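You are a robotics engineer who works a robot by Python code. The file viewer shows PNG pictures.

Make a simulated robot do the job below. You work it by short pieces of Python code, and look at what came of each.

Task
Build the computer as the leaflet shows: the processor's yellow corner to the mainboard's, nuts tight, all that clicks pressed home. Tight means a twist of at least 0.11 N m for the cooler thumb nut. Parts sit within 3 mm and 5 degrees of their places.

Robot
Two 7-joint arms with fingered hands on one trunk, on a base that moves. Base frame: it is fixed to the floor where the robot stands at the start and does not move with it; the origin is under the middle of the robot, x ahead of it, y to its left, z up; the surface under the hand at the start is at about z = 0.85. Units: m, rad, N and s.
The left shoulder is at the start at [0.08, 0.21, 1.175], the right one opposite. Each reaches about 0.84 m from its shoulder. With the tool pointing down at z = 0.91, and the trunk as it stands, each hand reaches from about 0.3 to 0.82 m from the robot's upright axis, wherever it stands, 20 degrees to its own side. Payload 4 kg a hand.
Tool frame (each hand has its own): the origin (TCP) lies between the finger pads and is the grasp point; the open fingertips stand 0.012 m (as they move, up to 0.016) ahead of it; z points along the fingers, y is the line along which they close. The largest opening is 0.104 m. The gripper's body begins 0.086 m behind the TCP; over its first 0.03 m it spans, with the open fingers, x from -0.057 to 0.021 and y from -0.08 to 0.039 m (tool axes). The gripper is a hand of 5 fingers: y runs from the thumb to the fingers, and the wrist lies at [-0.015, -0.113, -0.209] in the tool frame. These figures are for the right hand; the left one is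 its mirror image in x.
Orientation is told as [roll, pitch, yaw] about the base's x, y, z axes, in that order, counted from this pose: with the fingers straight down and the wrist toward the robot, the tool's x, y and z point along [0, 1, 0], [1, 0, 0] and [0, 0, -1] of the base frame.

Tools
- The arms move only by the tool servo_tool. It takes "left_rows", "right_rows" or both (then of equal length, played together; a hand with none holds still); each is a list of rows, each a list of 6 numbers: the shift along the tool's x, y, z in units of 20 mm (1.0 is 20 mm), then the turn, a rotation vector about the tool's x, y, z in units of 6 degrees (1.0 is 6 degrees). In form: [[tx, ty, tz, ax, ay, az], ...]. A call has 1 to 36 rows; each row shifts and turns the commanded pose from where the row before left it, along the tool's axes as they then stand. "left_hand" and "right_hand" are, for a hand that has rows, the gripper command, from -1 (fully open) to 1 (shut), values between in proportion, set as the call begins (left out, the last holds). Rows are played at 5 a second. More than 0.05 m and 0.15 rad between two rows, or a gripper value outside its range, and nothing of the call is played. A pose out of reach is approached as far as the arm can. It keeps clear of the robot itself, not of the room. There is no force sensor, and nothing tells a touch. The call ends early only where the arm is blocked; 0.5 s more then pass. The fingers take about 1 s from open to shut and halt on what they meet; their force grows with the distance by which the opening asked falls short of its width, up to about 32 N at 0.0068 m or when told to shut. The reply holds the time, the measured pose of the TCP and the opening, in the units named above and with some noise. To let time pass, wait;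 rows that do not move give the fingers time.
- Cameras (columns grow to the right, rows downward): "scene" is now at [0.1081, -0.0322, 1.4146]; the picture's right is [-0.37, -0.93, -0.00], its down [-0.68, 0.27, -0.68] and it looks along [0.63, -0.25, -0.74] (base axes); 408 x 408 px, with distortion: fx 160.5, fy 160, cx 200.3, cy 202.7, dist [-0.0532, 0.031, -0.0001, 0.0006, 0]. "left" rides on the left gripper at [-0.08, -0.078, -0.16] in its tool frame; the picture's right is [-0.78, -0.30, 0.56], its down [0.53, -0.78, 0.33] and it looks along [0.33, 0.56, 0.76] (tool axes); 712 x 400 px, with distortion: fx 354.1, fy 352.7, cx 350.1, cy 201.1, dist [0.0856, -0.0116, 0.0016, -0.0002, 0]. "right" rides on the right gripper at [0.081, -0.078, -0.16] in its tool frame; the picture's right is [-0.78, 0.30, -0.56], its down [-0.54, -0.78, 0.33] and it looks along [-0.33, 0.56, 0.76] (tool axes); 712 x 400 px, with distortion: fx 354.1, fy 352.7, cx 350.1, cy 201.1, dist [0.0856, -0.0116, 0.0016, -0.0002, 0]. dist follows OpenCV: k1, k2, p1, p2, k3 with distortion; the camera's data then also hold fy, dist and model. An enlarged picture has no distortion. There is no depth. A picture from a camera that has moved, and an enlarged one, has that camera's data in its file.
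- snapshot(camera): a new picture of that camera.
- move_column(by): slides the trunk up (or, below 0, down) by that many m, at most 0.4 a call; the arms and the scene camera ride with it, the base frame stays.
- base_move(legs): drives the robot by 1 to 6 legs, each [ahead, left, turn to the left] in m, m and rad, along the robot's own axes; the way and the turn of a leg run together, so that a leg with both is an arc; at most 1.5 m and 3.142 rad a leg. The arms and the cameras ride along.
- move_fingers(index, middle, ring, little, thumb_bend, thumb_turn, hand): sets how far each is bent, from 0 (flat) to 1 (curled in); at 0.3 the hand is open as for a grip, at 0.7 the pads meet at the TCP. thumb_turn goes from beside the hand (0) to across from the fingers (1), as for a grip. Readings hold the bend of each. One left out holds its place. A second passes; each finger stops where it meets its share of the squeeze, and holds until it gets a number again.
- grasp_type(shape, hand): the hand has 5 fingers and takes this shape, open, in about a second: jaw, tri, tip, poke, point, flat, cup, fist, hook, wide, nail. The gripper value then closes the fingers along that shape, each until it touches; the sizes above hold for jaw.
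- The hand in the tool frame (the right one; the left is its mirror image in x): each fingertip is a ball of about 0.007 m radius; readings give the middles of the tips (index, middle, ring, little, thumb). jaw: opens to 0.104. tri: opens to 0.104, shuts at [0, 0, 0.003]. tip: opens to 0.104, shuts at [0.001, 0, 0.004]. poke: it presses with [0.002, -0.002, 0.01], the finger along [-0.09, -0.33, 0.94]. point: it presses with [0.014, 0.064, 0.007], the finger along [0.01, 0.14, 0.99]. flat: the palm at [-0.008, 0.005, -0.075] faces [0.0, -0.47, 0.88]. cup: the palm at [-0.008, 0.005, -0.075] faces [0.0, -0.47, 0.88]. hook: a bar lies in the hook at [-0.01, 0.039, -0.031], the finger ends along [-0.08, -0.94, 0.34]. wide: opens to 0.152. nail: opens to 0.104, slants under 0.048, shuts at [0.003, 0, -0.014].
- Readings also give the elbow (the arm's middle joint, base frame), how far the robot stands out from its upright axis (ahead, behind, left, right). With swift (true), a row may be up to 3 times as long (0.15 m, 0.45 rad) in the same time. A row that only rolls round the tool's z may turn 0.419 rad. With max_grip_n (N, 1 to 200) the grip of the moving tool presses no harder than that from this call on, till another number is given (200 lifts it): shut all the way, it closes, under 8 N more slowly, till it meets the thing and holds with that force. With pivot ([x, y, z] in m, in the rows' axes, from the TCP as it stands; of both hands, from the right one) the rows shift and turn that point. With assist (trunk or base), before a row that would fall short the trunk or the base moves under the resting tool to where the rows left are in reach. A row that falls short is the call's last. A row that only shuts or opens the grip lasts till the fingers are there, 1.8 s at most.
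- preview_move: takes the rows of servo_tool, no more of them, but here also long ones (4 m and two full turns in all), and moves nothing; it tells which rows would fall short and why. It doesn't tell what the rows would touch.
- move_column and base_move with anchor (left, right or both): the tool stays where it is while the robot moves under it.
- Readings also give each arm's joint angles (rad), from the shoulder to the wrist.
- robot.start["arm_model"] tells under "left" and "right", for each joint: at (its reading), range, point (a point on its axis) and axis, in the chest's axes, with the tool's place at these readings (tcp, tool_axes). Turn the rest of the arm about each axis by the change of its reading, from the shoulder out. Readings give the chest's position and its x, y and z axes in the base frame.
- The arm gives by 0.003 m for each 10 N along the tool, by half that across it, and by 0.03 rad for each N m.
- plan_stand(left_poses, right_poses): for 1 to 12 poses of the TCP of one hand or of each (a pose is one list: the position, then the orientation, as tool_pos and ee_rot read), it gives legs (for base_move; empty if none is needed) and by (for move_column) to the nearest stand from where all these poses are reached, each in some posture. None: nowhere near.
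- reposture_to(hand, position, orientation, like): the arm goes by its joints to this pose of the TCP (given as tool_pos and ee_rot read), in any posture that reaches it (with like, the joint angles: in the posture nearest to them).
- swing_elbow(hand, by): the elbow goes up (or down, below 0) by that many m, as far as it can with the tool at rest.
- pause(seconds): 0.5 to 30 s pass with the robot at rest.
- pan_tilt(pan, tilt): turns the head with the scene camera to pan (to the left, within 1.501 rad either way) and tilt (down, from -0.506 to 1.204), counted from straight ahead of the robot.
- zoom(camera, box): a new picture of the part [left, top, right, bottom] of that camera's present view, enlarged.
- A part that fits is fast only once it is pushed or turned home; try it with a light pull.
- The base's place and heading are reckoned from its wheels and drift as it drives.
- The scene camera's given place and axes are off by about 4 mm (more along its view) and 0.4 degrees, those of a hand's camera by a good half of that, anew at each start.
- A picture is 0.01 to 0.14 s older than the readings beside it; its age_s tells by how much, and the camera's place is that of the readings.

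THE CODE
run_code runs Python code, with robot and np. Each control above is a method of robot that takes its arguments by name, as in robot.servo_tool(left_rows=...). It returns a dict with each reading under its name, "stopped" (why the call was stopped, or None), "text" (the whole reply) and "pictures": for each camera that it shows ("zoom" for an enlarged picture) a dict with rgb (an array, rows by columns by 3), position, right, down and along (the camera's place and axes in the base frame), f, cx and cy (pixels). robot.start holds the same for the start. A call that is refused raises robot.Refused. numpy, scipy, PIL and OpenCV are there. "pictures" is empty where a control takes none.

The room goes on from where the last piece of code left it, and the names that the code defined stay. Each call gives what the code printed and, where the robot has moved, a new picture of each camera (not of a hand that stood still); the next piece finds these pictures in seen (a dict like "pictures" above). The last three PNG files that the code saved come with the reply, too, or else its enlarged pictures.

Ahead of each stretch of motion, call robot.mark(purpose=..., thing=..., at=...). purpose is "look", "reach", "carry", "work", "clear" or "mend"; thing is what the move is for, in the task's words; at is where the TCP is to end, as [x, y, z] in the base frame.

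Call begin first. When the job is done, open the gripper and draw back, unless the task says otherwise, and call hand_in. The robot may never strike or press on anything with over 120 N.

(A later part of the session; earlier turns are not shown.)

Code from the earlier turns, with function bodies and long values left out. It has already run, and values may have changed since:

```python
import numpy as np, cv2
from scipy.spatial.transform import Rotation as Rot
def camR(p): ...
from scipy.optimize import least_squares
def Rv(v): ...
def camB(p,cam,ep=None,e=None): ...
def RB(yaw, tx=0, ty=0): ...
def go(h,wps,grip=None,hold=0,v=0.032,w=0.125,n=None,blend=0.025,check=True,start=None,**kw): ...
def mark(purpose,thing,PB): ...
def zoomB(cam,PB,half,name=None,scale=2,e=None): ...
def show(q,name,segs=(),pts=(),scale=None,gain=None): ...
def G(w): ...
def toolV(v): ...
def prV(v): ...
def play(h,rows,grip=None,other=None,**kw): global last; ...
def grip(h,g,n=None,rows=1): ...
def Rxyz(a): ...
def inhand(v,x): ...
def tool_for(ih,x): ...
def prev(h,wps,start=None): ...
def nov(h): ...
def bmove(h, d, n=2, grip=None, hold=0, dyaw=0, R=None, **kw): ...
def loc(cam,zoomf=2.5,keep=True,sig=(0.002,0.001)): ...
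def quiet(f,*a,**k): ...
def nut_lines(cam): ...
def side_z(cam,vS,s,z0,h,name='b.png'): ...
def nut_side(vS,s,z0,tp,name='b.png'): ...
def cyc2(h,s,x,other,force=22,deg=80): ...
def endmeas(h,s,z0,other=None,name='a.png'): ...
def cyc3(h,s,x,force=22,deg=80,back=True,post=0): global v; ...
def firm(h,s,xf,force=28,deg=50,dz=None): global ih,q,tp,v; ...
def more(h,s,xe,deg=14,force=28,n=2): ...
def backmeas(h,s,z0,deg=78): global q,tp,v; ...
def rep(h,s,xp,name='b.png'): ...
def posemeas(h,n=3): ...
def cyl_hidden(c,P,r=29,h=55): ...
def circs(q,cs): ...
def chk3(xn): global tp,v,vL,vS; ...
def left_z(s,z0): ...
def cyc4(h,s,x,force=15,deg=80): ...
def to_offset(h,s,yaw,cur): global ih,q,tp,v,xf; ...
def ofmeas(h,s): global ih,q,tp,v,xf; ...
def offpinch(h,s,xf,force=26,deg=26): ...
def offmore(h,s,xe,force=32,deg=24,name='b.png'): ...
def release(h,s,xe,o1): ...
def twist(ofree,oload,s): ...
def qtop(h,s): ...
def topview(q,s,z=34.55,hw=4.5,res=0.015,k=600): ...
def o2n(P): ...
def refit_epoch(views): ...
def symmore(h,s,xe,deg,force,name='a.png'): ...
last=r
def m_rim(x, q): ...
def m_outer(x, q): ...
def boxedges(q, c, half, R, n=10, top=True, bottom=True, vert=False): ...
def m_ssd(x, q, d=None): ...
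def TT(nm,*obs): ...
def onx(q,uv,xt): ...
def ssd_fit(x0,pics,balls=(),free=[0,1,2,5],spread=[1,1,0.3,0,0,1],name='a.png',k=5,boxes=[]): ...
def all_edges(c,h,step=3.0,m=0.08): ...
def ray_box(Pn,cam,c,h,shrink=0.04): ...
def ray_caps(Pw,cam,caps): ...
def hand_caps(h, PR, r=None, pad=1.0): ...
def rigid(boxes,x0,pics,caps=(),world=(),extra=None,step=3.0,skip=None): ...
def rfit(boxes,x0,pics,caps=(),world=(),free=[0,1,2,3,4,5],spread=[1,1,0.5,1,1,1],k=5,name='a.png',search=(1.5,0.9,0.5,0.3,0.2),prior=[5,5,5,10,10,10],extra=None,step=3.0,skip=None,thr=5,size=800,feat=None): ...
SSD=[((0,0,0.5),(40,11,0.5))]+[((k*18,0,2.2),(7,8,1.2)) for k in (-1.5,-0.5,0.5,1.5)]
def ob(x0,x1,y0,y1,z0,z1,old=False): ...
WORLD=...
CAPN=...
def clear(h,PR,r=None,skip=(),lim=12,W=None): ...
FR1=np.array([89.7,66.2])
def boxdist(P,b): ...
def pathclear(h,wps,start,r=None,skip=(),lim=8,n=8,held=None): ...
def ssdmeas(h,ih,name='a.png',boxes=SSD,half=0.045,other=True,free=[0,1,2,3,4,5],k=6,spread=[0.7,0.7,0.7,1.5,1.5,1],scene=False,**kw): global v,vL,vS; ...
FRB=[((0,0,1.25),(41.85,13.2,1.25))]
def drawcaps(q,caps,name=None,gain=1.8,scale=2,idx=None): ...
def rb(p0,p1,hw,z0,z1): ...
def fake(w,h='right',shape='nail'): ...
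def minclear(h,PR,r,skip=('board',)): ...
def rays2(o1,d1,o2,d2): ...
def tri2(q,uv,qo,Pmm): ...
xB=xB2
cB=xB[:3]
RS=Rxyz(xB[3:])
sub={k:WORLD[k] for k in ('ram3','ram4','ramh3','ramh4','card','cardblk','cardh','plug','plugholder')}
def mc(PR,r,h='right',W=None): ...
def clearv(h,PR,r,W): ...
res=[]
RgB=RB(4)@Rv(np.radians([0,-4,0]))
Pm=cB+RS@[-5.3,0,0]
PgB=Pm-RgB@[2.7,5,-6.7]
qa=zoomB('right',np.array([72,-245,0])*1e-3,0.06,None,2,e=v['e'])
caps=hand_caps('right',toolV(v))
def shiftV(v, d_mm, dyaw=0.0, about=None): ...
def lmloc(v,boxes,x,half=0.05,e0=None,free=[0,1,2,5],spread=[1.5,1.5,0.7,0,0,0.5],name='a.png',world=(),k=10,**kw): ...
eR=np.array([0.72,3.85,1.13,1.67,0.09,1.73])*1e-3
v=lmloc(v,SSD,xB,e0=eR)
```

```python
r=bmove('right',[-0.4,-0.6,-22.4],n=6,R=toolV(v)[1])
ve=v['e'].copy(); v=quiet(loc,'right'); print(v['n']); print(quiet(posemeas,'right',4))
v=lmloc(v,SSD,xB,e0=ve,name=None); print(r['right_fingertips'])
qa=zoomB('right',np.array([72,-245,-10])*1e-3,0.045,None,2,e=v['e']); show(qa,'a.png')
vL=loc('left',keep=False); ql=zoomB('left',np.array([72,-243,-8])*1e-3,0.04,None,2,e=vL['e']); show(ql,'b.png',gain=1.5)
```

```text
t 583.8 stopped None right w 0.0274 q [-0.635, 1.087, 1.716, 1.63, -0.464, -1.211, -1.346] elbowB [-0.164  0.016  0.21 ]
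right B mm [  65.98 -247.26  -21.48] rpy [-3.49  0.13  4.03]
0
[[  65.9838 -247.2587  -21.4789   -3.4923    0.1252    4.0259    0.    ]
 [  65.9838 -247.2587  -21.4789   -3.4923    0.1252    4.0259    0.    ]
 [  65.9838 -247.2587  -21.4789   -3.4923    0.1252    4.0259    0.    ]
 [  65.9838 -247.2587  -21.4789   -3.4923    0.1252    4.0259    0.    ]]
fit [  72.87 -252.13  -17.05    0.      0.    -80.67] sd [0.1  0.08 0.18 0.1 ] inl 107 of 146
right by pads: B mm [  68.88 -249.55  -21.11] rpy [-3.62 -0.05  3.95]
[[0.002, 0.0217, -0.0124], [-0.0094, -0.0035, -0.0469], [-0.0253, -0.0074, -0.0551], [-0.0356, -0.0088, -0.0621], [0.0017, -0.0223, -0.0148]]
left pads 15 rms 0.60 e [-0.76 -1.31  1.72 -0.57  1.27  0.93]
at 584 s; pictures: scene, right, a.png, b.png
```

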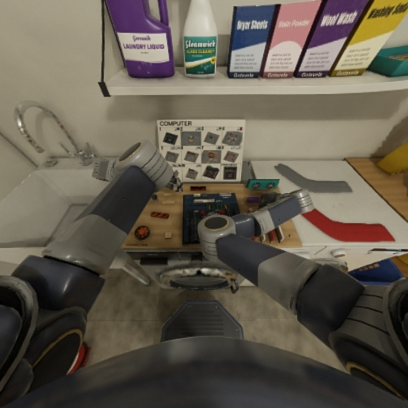

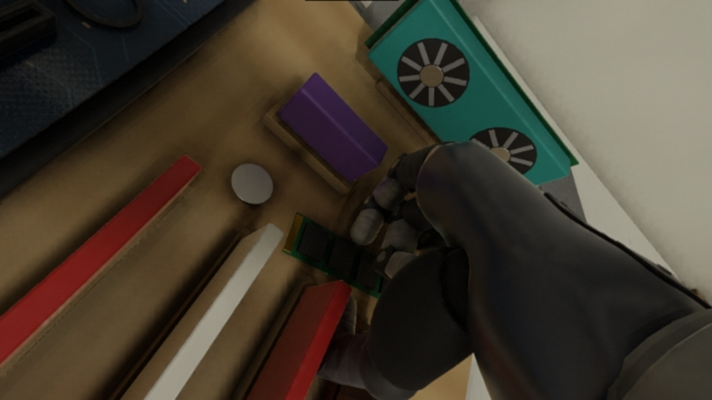

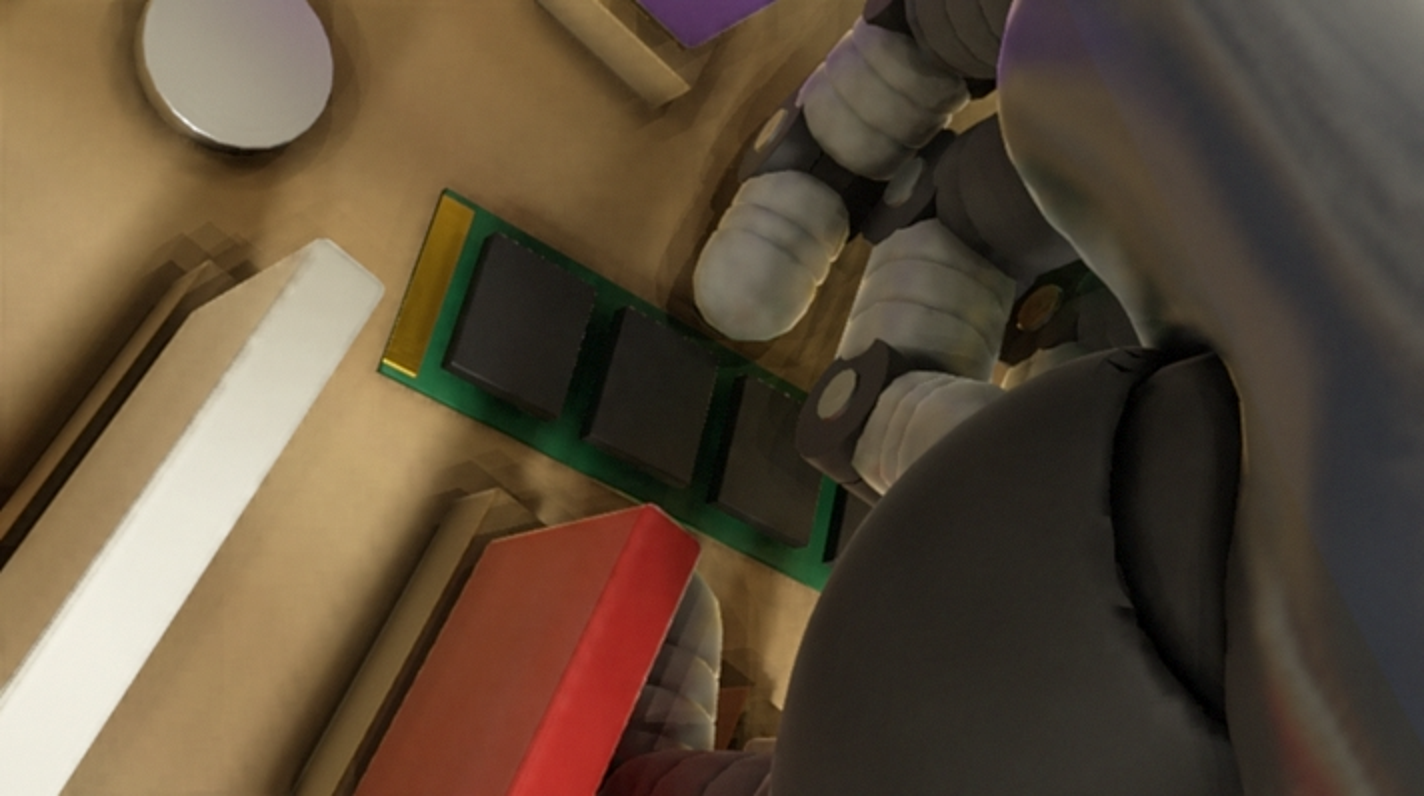

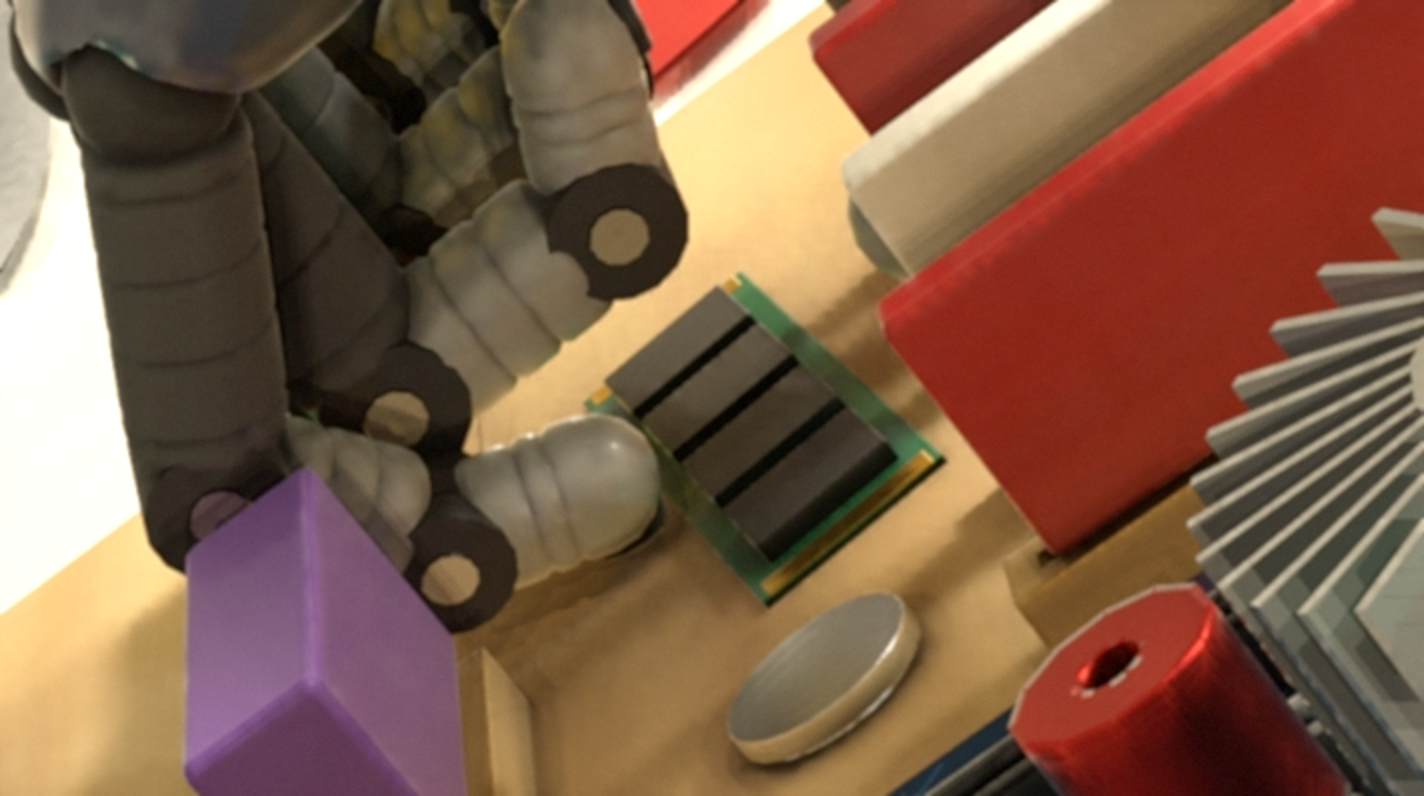

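```python
r=bmove('right',[0,1.0,-0.5],n=1,R=toolV(v)[1])
r=grip('right',1,5,rows=1)
if r['right_gripper_width']>0.02: r=grip('right',1,5,rows=1)
ve=v['e'].copy(); v=nov('right'); v['e']=ve; prV(v)
qa=zoomB('right',np.array([72,-245,-10])*1e-3,0.045,None,2,e=v['e']); show(qa,'a.png')
ql=zoomB('left',np.array([72,-243,-8])*1e-3,0.04,None,2,e=vL['e']); show(ql,'b.png',gain=1.5)
```

```text
t 584.4 stopped None right w 0.0274 q [-0.635, 1.086, 1.716, 1.63, -0.463, -1.21, -1.346] elbowB [-0.164  0.016  0.21 ]
right B mm [  66.04 -247.16  -21.94] rpy [-3.49  0.09  4.03]
t 585.9 stopped None right w 0.0107 q [-0.639, 1.086, 1.716, 1.634, -0.463, -1.213, -1.346] elbowB [-0.167  0.017  0.211]
right B mm [  66.76 -245.9   -19.93] rpy [-3.47 -0.02  4.04]
   tips [0.0046, 0.0119, -0.0122] [-0.0088, -0.003, -0.0518] [0.003, -0.0154, -0.015]
right by pads: B mm [  69.65 -248.2   -19.55] rpy [-3.59 -0.19  3.96]
at 586 s; pictures: scene, right, a.png, b.png
```

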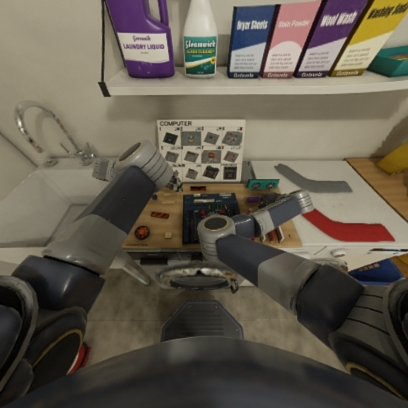

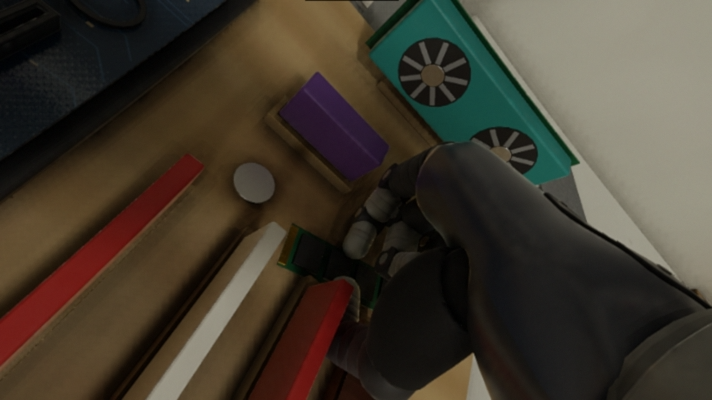

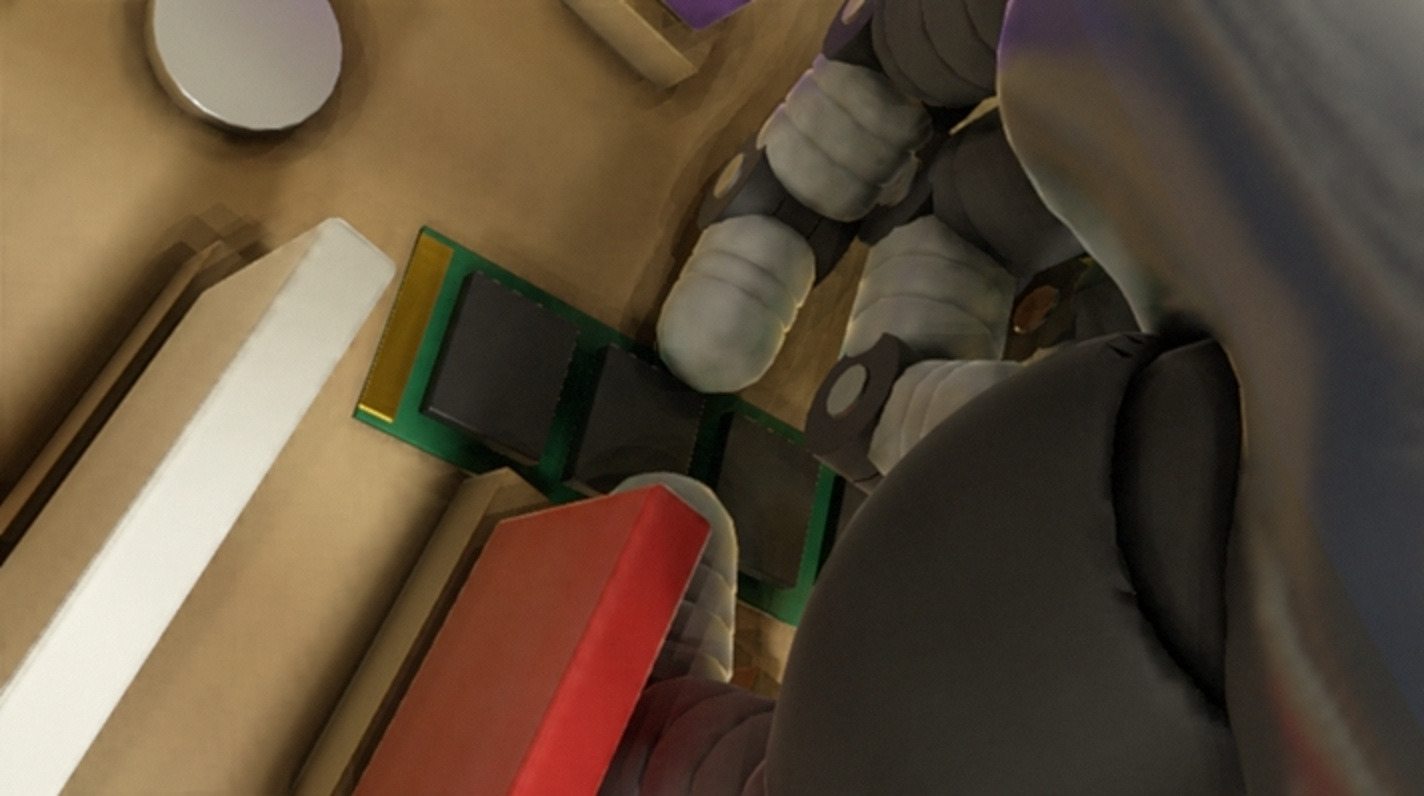

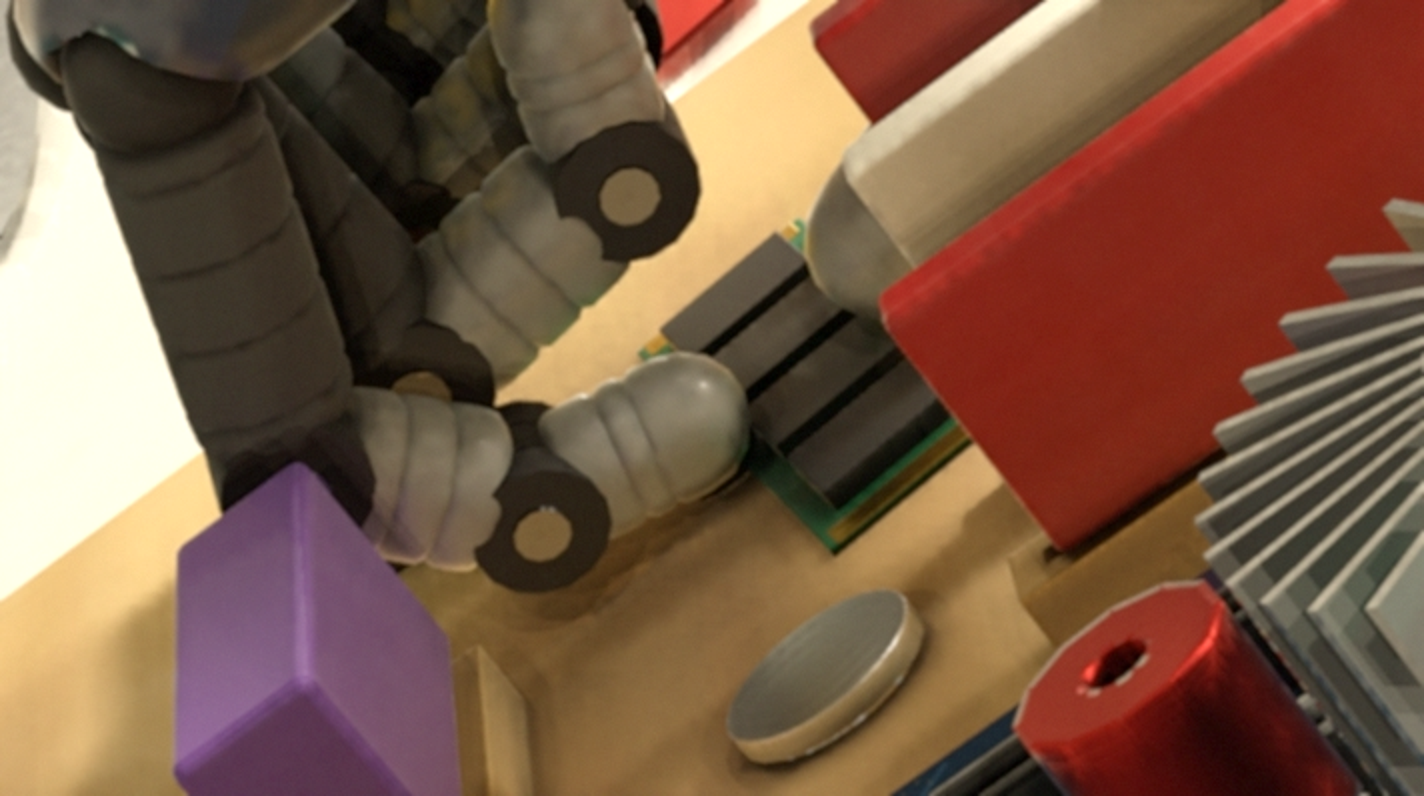

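```python
mark('carry','SSD',np.array([70,-248,40])*1e-3)
Rv_=toolV(v)[1]
rows=[list(np.r_[np.array([0.04*z,0,z])@Rv_/20,0,0,0]) for z in (3,6,8,8,8,8,8,7,4)]
r=play('right',rows,1,max_grip_n=4)
print(r['right_fingertips'][0],r['right_fingertips'][4])
ih0=(np.array([-2,-1,-6])*1e-3,toolV(v)[1].T@Rxyz([0,0,-83]))
v,xb,ihB=ssdmeas('right',ih0,k=12,spread=[1.5,1,1,2,3,3],search=(2.5,1.5,0.9,0.5,0.3))
```

```text
t 588.6 stopped None right w 0.0102 q [-0.63, 1.199, 1.616, 1.71, -0.597, -1.318, -1.307] elbowB [-0.155  0.023  0.24 ]
right B mm [  69.28 -245.92   37.75] rpy [-3.45  0.13  4.04]
[0.0036, 0.012, -0.0135] [0.003, -0.0154, -0.015]
right by pads: B mm [  71.05 -247.58   38.33] rpy [-3.48  0.11  4.03]
pred [  70.18 -249.28   44.44   -0.29    0.13  -82.92]
fit [  70.08 -249.76   42.89    0.21   -0.49  -81.67] sd [0.04 0.03 0.03 0.2  0.06 0.09] inl 166 of 202
in hand mm [-2.38 -1.13 -4.42] rot [  0.58   2.97 -85.7 ]
at 589 s; pictures: scene, right, a.png
```

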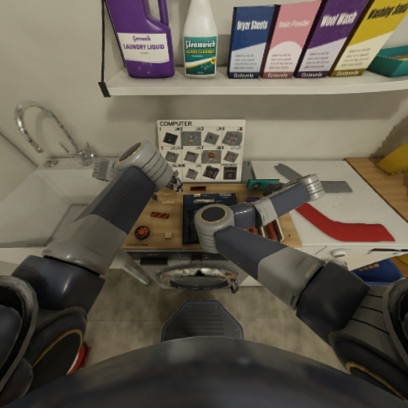

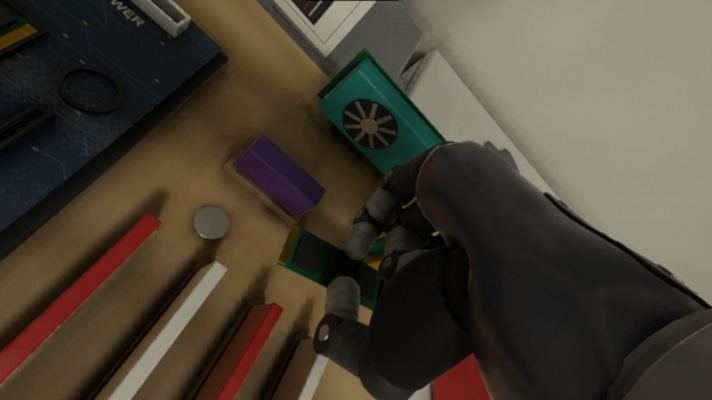

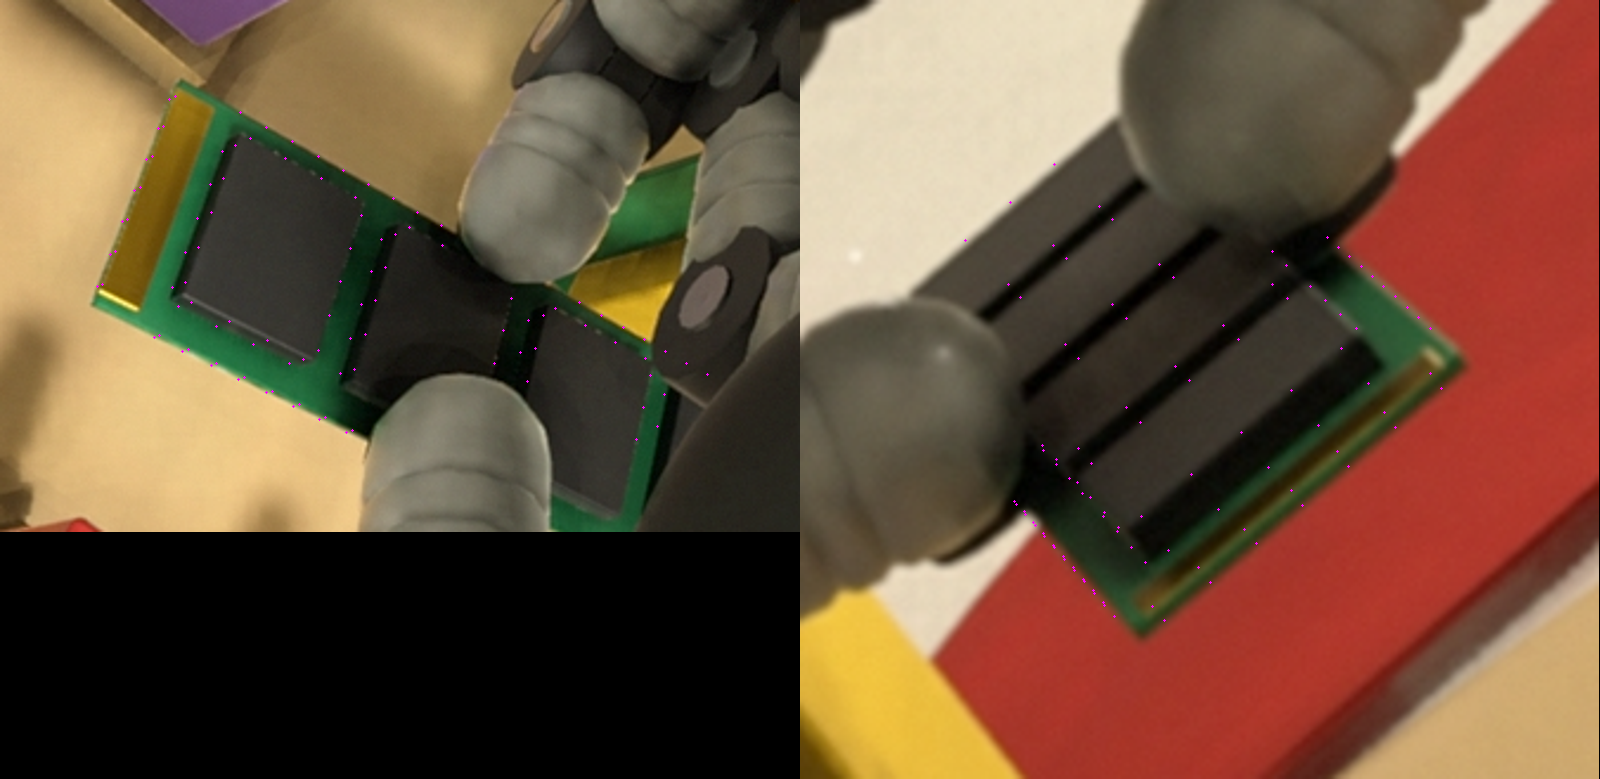

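```python
subB={k:WORLD[k] for k in WORLD if k in ('slot1','rs74','rs98','nut11','nut1-1','cooler','slot2')}
for tilt in (0,-3,-6):
  for zs_ in (2,3,4,5):
    Pt,Rt=tool_for(ihB,[FR1[0],FR1[1],zs_,-tilt,0,-90]); print(tilt,zs_,np.round(Pt*1e3,1),np.round(Rot.from_matrix(Rt@RB(0).T).as_euler('xyz',degrees=True),1),clearv('right',(Pt,Rt),last,subB)[:2])
def handdist(PRr,PRl,rr=None,rl=None):
    def ext(h,PR,r):
        c=hand_caps(h,PR,r,pad=0); sg=1 if h=='right' else -1; P,R=PR; f=lambda a:P*1e3+R@(np.array(a,float)*[sg,1,1])
        return c+[(f([81,-78,-165]),f([81,-88,-185]),22),(f([70,-88,-185]),f([-15,-100,-190]),14),(f([-15,-50,-140]),f([-15,-113,-209]),40)]
    A=ext('right',PRr,rr); Bc=ext('left',PRl,rl); t=np.linspace(0,1,8)[:,None]; best=(1e9,)
    for i,(a,b,r1) in enumerate(A):
        for j,(c,d,r2) in enumerate(Bc):
            dd=np.linalg.norm((a+t*(b-a))[:,None]-(c+t*(d-c))[None],axis=-1).min()-r1-r2
            if dd<best[0]: best=(round(dd,1),i,j)
    return best
for dz in (0,0.02,0.04): print(handdist((Pt+[0,0,dz],Rt),toolV(vL)))
```

```text
0 2 [91.  68.3 -2.5] [-3.   0.4 -4.3] [(-3.8, 'slot1', 'idx_mid'), (-1.7, 'rs74', 'th_tip')]
0 3 [91.  68.3 -1.5] [-3.   0.4 -4.3] [(-2.8, 'slot1', 'idx_mid'), (-0.8, 'rs74', 'th_tip')]
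0 4 [91.  68.3 -0.5] [-3.   0.4 -4.3] [(-1.8, 'slot1', 'idx_mid'), (0.2, 'rs74', 'th_tip')]
0 5 [91.  68.3  0.5] [-3.   0.4 -4.3] [(-0.8, 'slot1', 'idx_mid'), (1.1, 'rs74', 'th_tip')]
-3 2 [91.2 68.3 -2.5] [-2.8 -2.6 -4.3] [(-2.8, 'rs74', 'th_tip'), (-2.2, 'slot1', 'idx_mid')]
-3 3 [91.2 68.3 -1.5] [-2.8 -2.6 -4.3] [(-1.8, 'rs74', 'th_tip'), (-1.2, 'slot1', 'idx_mid')]
-3 4 [91.2 68.3 -0.5] [-2.8 -2.6 -4.3] [(-0.9, 'rs74', 'th_tip'), (-0.2, 'slot1', 'idx_mid')]
-3 5 [91.2 68.3  0.5] [-2.8 -2.6 -4.3] [(0.1, 'rs74', 'th_tip'), (0.8, 'slot1', 'idx_mid')]
-6 2 [91.4 68.3 -2.4] [-2.6 -5.6 -4.3] [(-3.9, 'rs74', 'th_tip'), (-0.5, 'slot1', 'idx_mid')]
-6 3 [91.4 68.3 -1.4] [-2.6 -5.6 -4.3] [(-2.9, 'rs74', 'th_tip'), (0.4, 'slot1', 'idx_mid')]
-6 4 [91.4 68.3 -0.4] [-2.6 -5.6 -4.3] [(-2.0, 'rs74', 'th_tip'), (1.4, 'slot1', 'idx_mid')]
-6 5 [91.4 68.3  0.6] [-2.6 -5.6 -4.3] [(-1.0, 'rs74', 'th_tip'), (2.4, 'slot1', 'idx_mid')]
(np.float64(24.3), 16, 0)
(np.float64(20.5), 16, 3)
(np.float64(19.9), 16, 6)
at 589 s; pictures: none, as the robot has not moved
```

```python
Pt,Rt=tool_for(ihB,[FR1[0],FR1[1],11,1.5,0,-90])
wps=[(np.array([88,-150,46])*1e-3,Rt),(Pt+[0.001,-0.025,0.034],Rt),(Pt+[0,0,0.018],Rt),(Pt,Rt)]
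pathclear('right',wps,toolV(v),held=(ihB,SSD)); print(prev('right',wps,toolV(v)))
mark('carry','SSD',Pt)
r=go('right',wps,start=toolV(v),v=0.026,blend=0.015)
print(r['right_fingertips'][0],r['right_fingertips'][4])
v,xb,ihB2=ssdmeas('right',ihB,k=8,spread=[1,1,1,2,2,3],search=(2.5,1.5,0.9,0.5,0.3))
caps=hand_caps('right',toolV(v))+hand_caps('left',toolV(vL)); wS=[(xb[:3]+[0,0,1.7],np.array([11.5,40.5,2.5]))]
xF=rfit(FRB,[89.7,66.2,0,0,0,-90],ssdmeas.pics,caps,wS,free=[0,1,5],spread=[0.3,0.3,0,0,0,0.3],k=3,search=(0.6,0.4,0.3),thr=3,name='b.png')
```

```text
(6.0, 'slot1:idx_mid', [91.0, 68.0, 6.0])
    (6.5, 'rs74:th_tip', [91.0, 68.0, 6.0])
every row is in reach
t 592.8 stopped None right w 0.0109 q [-1.358, 1.258, 1.696, 1.403, -1.279, -0.73, -0.084] elbowB [-0.323  0.137  0.259]
right B mm [89.82 71.19  5.23] rpy [-3.03 -1.21 -4.35]
[0.0037, 0.0123, -0.0143] [0.0015, -0.0153, -0.0148]
right by pads: B mm [91.15 68.82  4.35] rpy [-3.04 -1.34 -4.37]
pred [ 89.76  66.78   8.86   1.69  -0.16 -90.08]
fit [ 89.63  67.17   9.18   3.66  -0.26 -88.74] sd [0.03 0.06 0.06 0.23 0.07 0.06] inl 192 of 253
in hand mm [-2.01 -1.28 -4.76] rot [  2.63   2.9  -84.36]
fit [ 89.72  66.1    0.     0.     0.   -90.12] sd [0.04 0.03 0.12] inl 63 of 77
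at 593 s; pictures: scene, right, a.png, b.png
```

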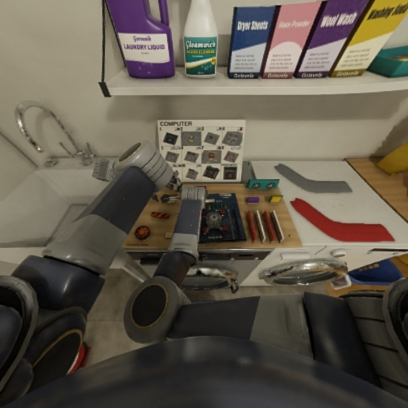

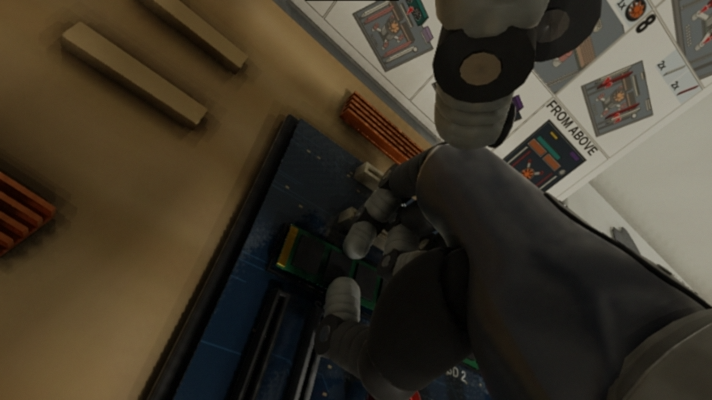

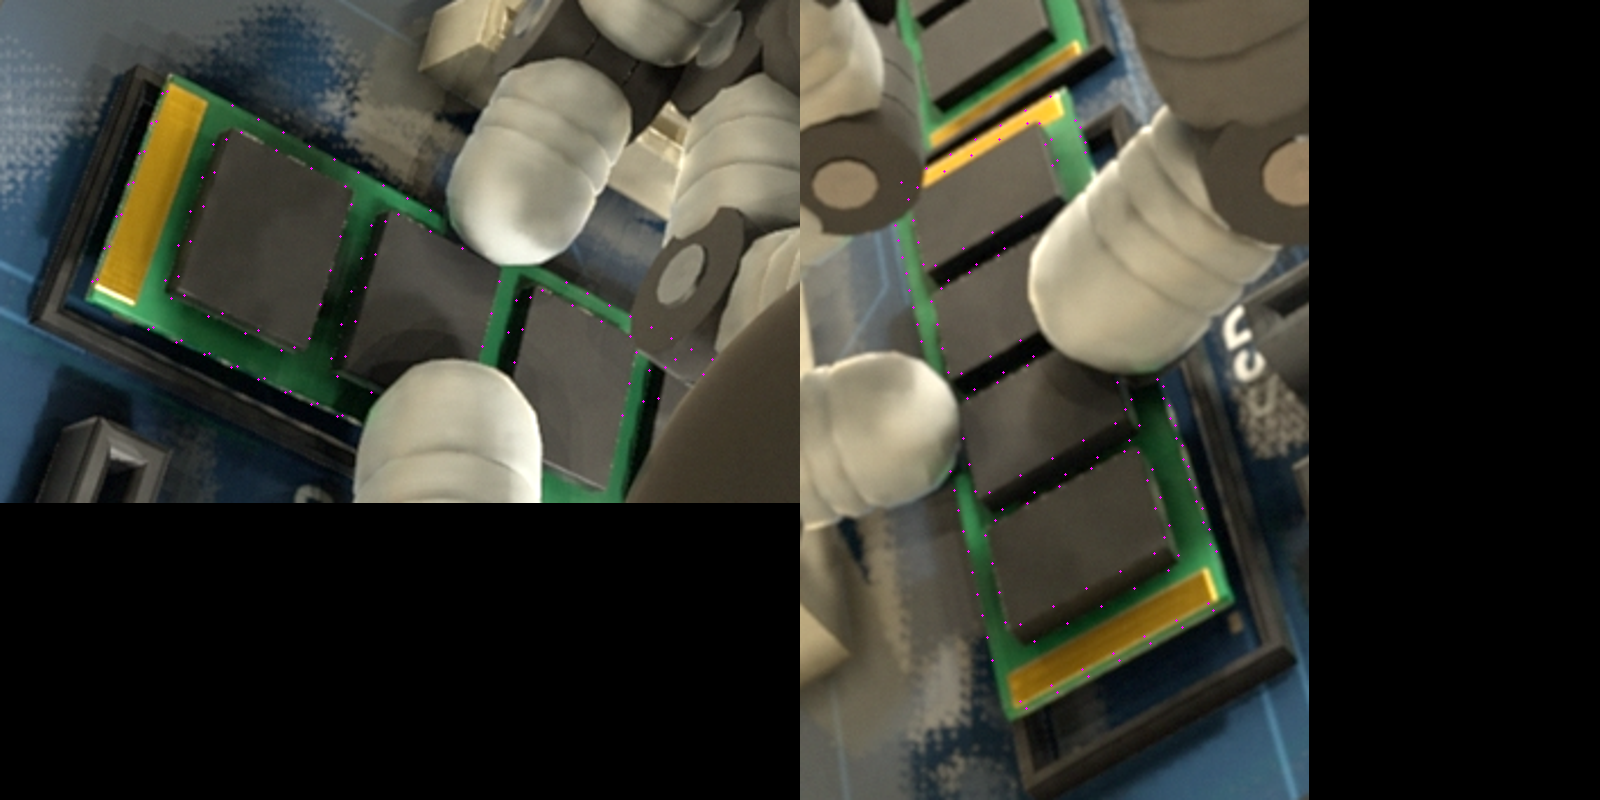

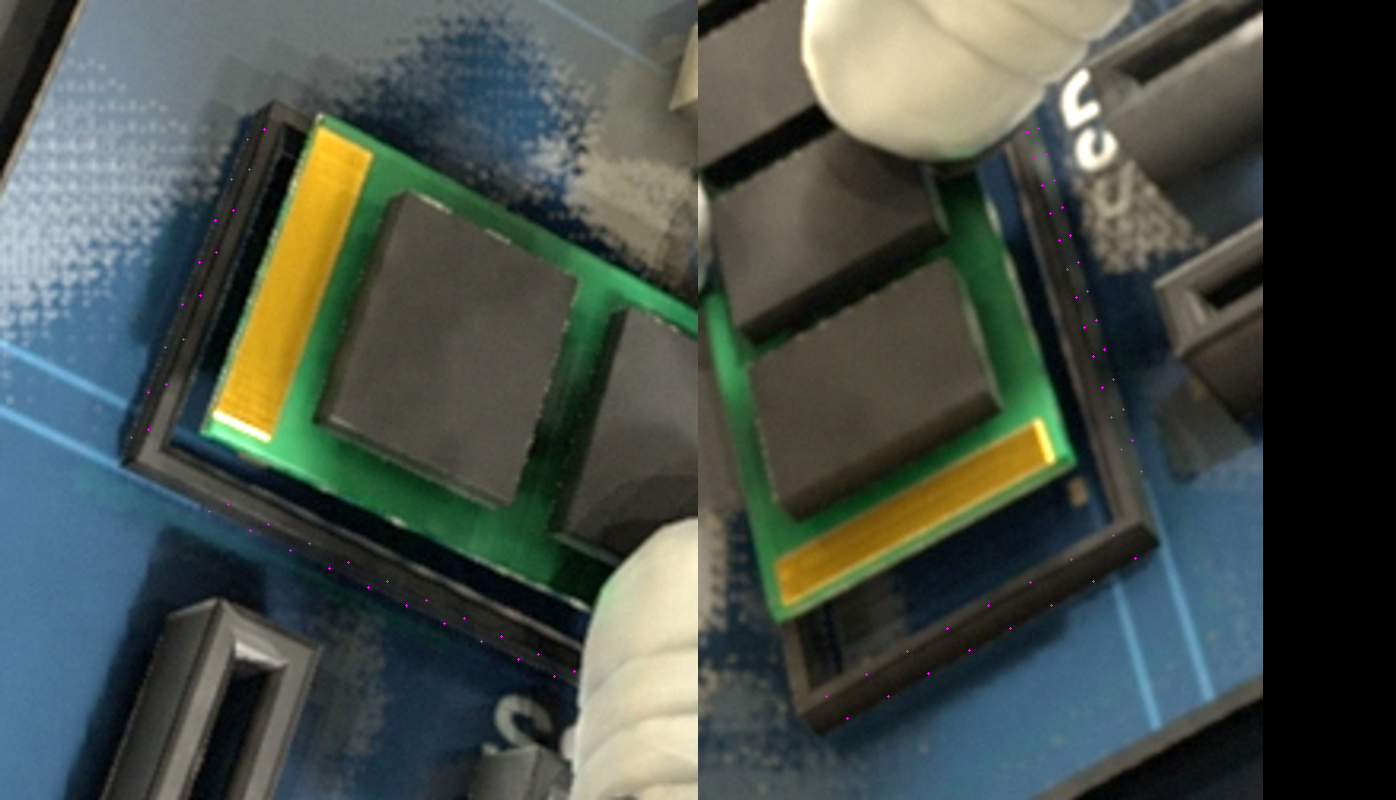

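```python
r=bmove('right',[0.1,-1.05,-4.2],n=3,dyaw=-1.35,R=toolV(v)[1])
print(r['right_fingertips'][0],r['right_fingertips'][4])
v,xb,ihB3=ssdmeas('right',ihB2,k=5); print(clearv('right',toolV(v),last,subB)[:3])
```

```text
t 593.6 stopped None right w 0.0109 q [-1.354, 1.251, 1.696, 1.391, -1.297, -0.726, -0.049] elbowB [-0.322  0.135  0.258]
right B mm [91.13 69.2   2.02] rpy [-3.09 -1.13 -5.34]
[0.0037, 0.0123, -0.0143] [0.0015, -0.0153, -0.0148]
right by pads: B mm [91.74 67.34  1.2 ] rpy [-3.17 -1.25 -5.41]
pred [ 90.19  65.73   6.04   3.57  -0.38 -89.78]
fit [ 90.04  65.94   6.4    3.31  -0.32 -89.78] sd [0.04 0.06 0.06 0.21 0.07 0.05] inl 195 of 256
in hand mm [-1.84 -1.45 -5.13] rot [  2.37   2.96 -84.36]
[(1.3, 'rs74', 'th_tip'), (1.5, 'slot1', 'idx_mid'), (15.4, 'rs98', 'th_mid')]
at 594 s; pictures: scene, right, a.png
```

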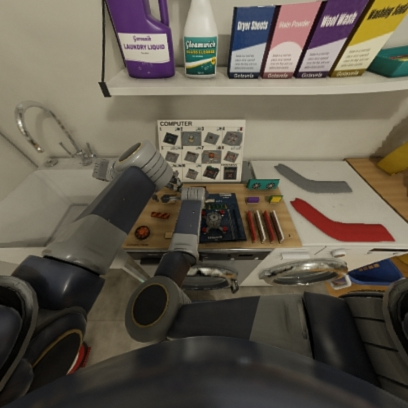

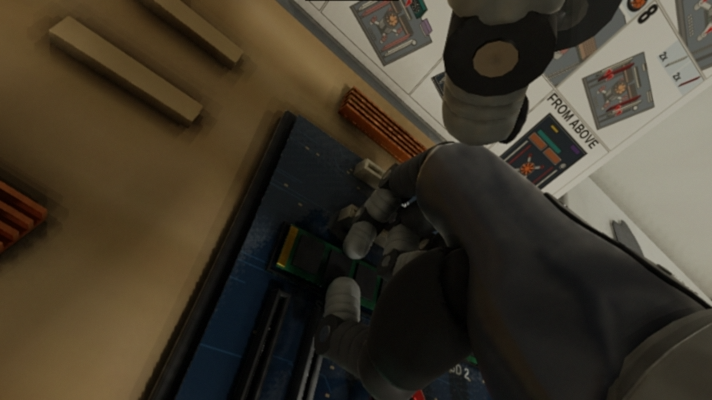

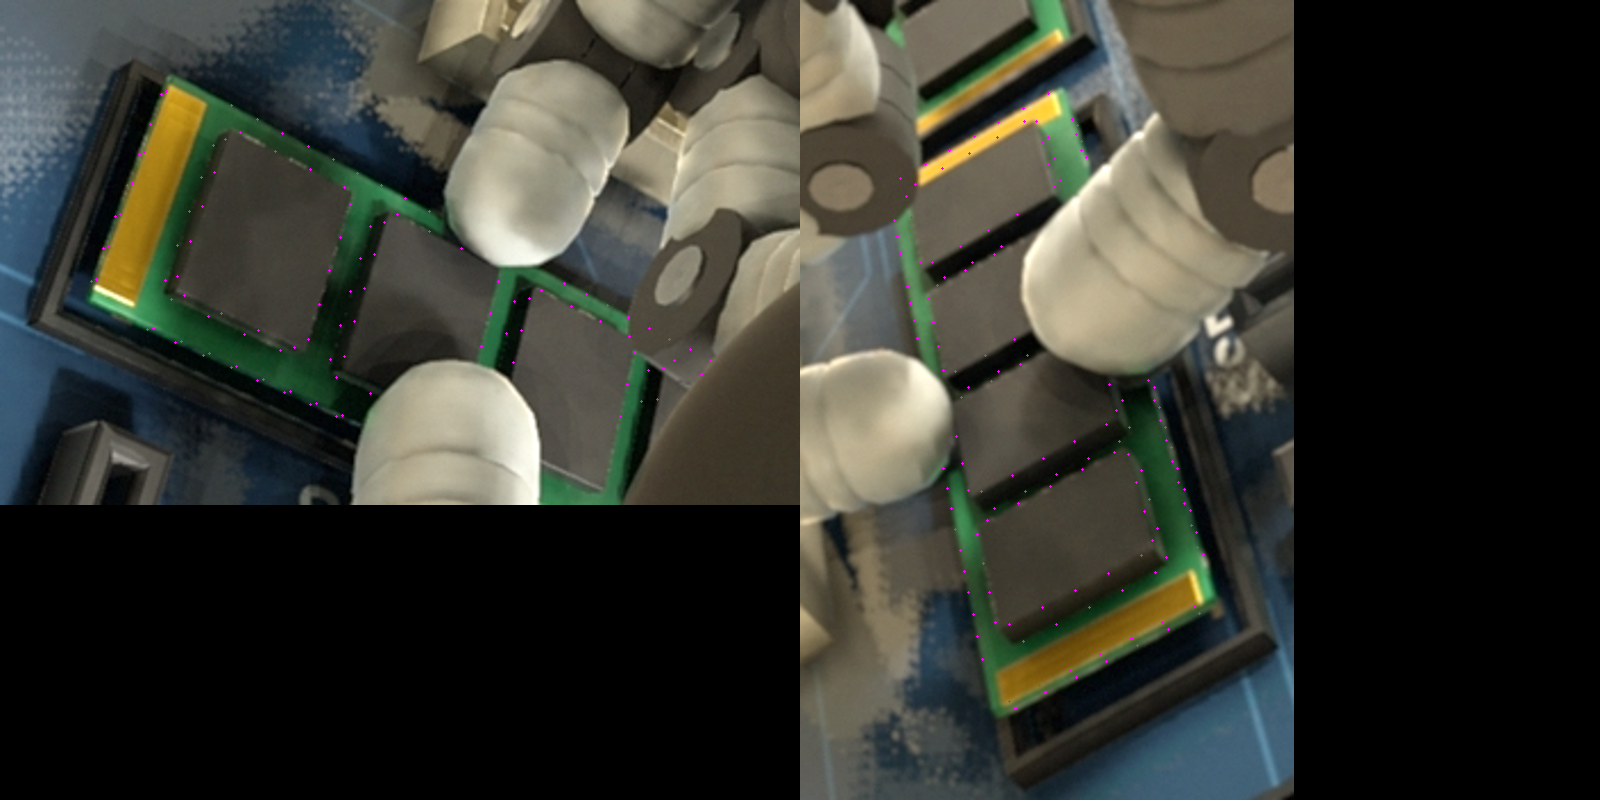

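```python
r=bmove('right',[-0.3,0.1,-1.6],n=2,R=toolV(v)[1])
v,xb,ihB3=ssdmeas('right',ihB3,k=3,name=None)
if abs(xb[0]-89.7)<0.7 and abs(xb[1]-66.15)<0.7 and abs(xb[5]+90.1)<0.8:
    r=grip('right',G(0.016),rows=2)
    v,xb,_=ssdmeas('right',inhand(v,[89.7,66.1,0.2,0,0,-90]),k=8)
```

```text
t 594.4 stopped None right w 0.0122 q [-1.36, 1.244, 1.696, 1.393, -1.302, -0.721, -0.03] elbowB [-0.323  0.132  0.256]
right B mm [89.44 70.    0.89] rpy [-3.08 -1.53 -5.86]
right by pads: B mm [91.23 67.17  0.61] rpy [-3.13 -1.53 -5.64]
pred [ 89.5   65.78   5.79   3.59  -0.31 -90.01]
fit [ 89.55  65.77   5.85   3.65  -0.13 -90.36] sd [0.04 0.07 0.07 0.21 0.07 0.06] inl 190 of 250
in hand mm [-1.84 -1.4  -5.19] rot [  2.41   3.13 -84.71]
t 595.2 stopped None right w 0.0147 q [-1.361, 1.244, 1.696, 1.393, -1.302, -0.721, -0.03] elbowB [-0.322  0.135  0.254]
right B mm [88.84 69.87  0.6 ] rpy [-3.13 -1.5  -5.86]
   tips [0.0043, 0.0131, -0.0141] [-0.0093, -0.0028, -0.0534] [0.0018, -0.0166, -0.0149]
right by pads: B mm [90.46 67.41  0.13] rpy [-3.07 -1.59 -5.86]
pred [ 88.93  66.35  -0.28   0.06   0.06 -90.22]
fit [ 89.78  65.64   0.07  -0.58   0.17 -90.1 ] sd [0.03 0.05 0.06 0.19 0.07 0.06] inl 207 of 277
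in hand mm [-1.83 -0.49  0.15] rot [ -1.85   3.39 -84.24]
at 595 s; pictures: scene, right, a.png
```

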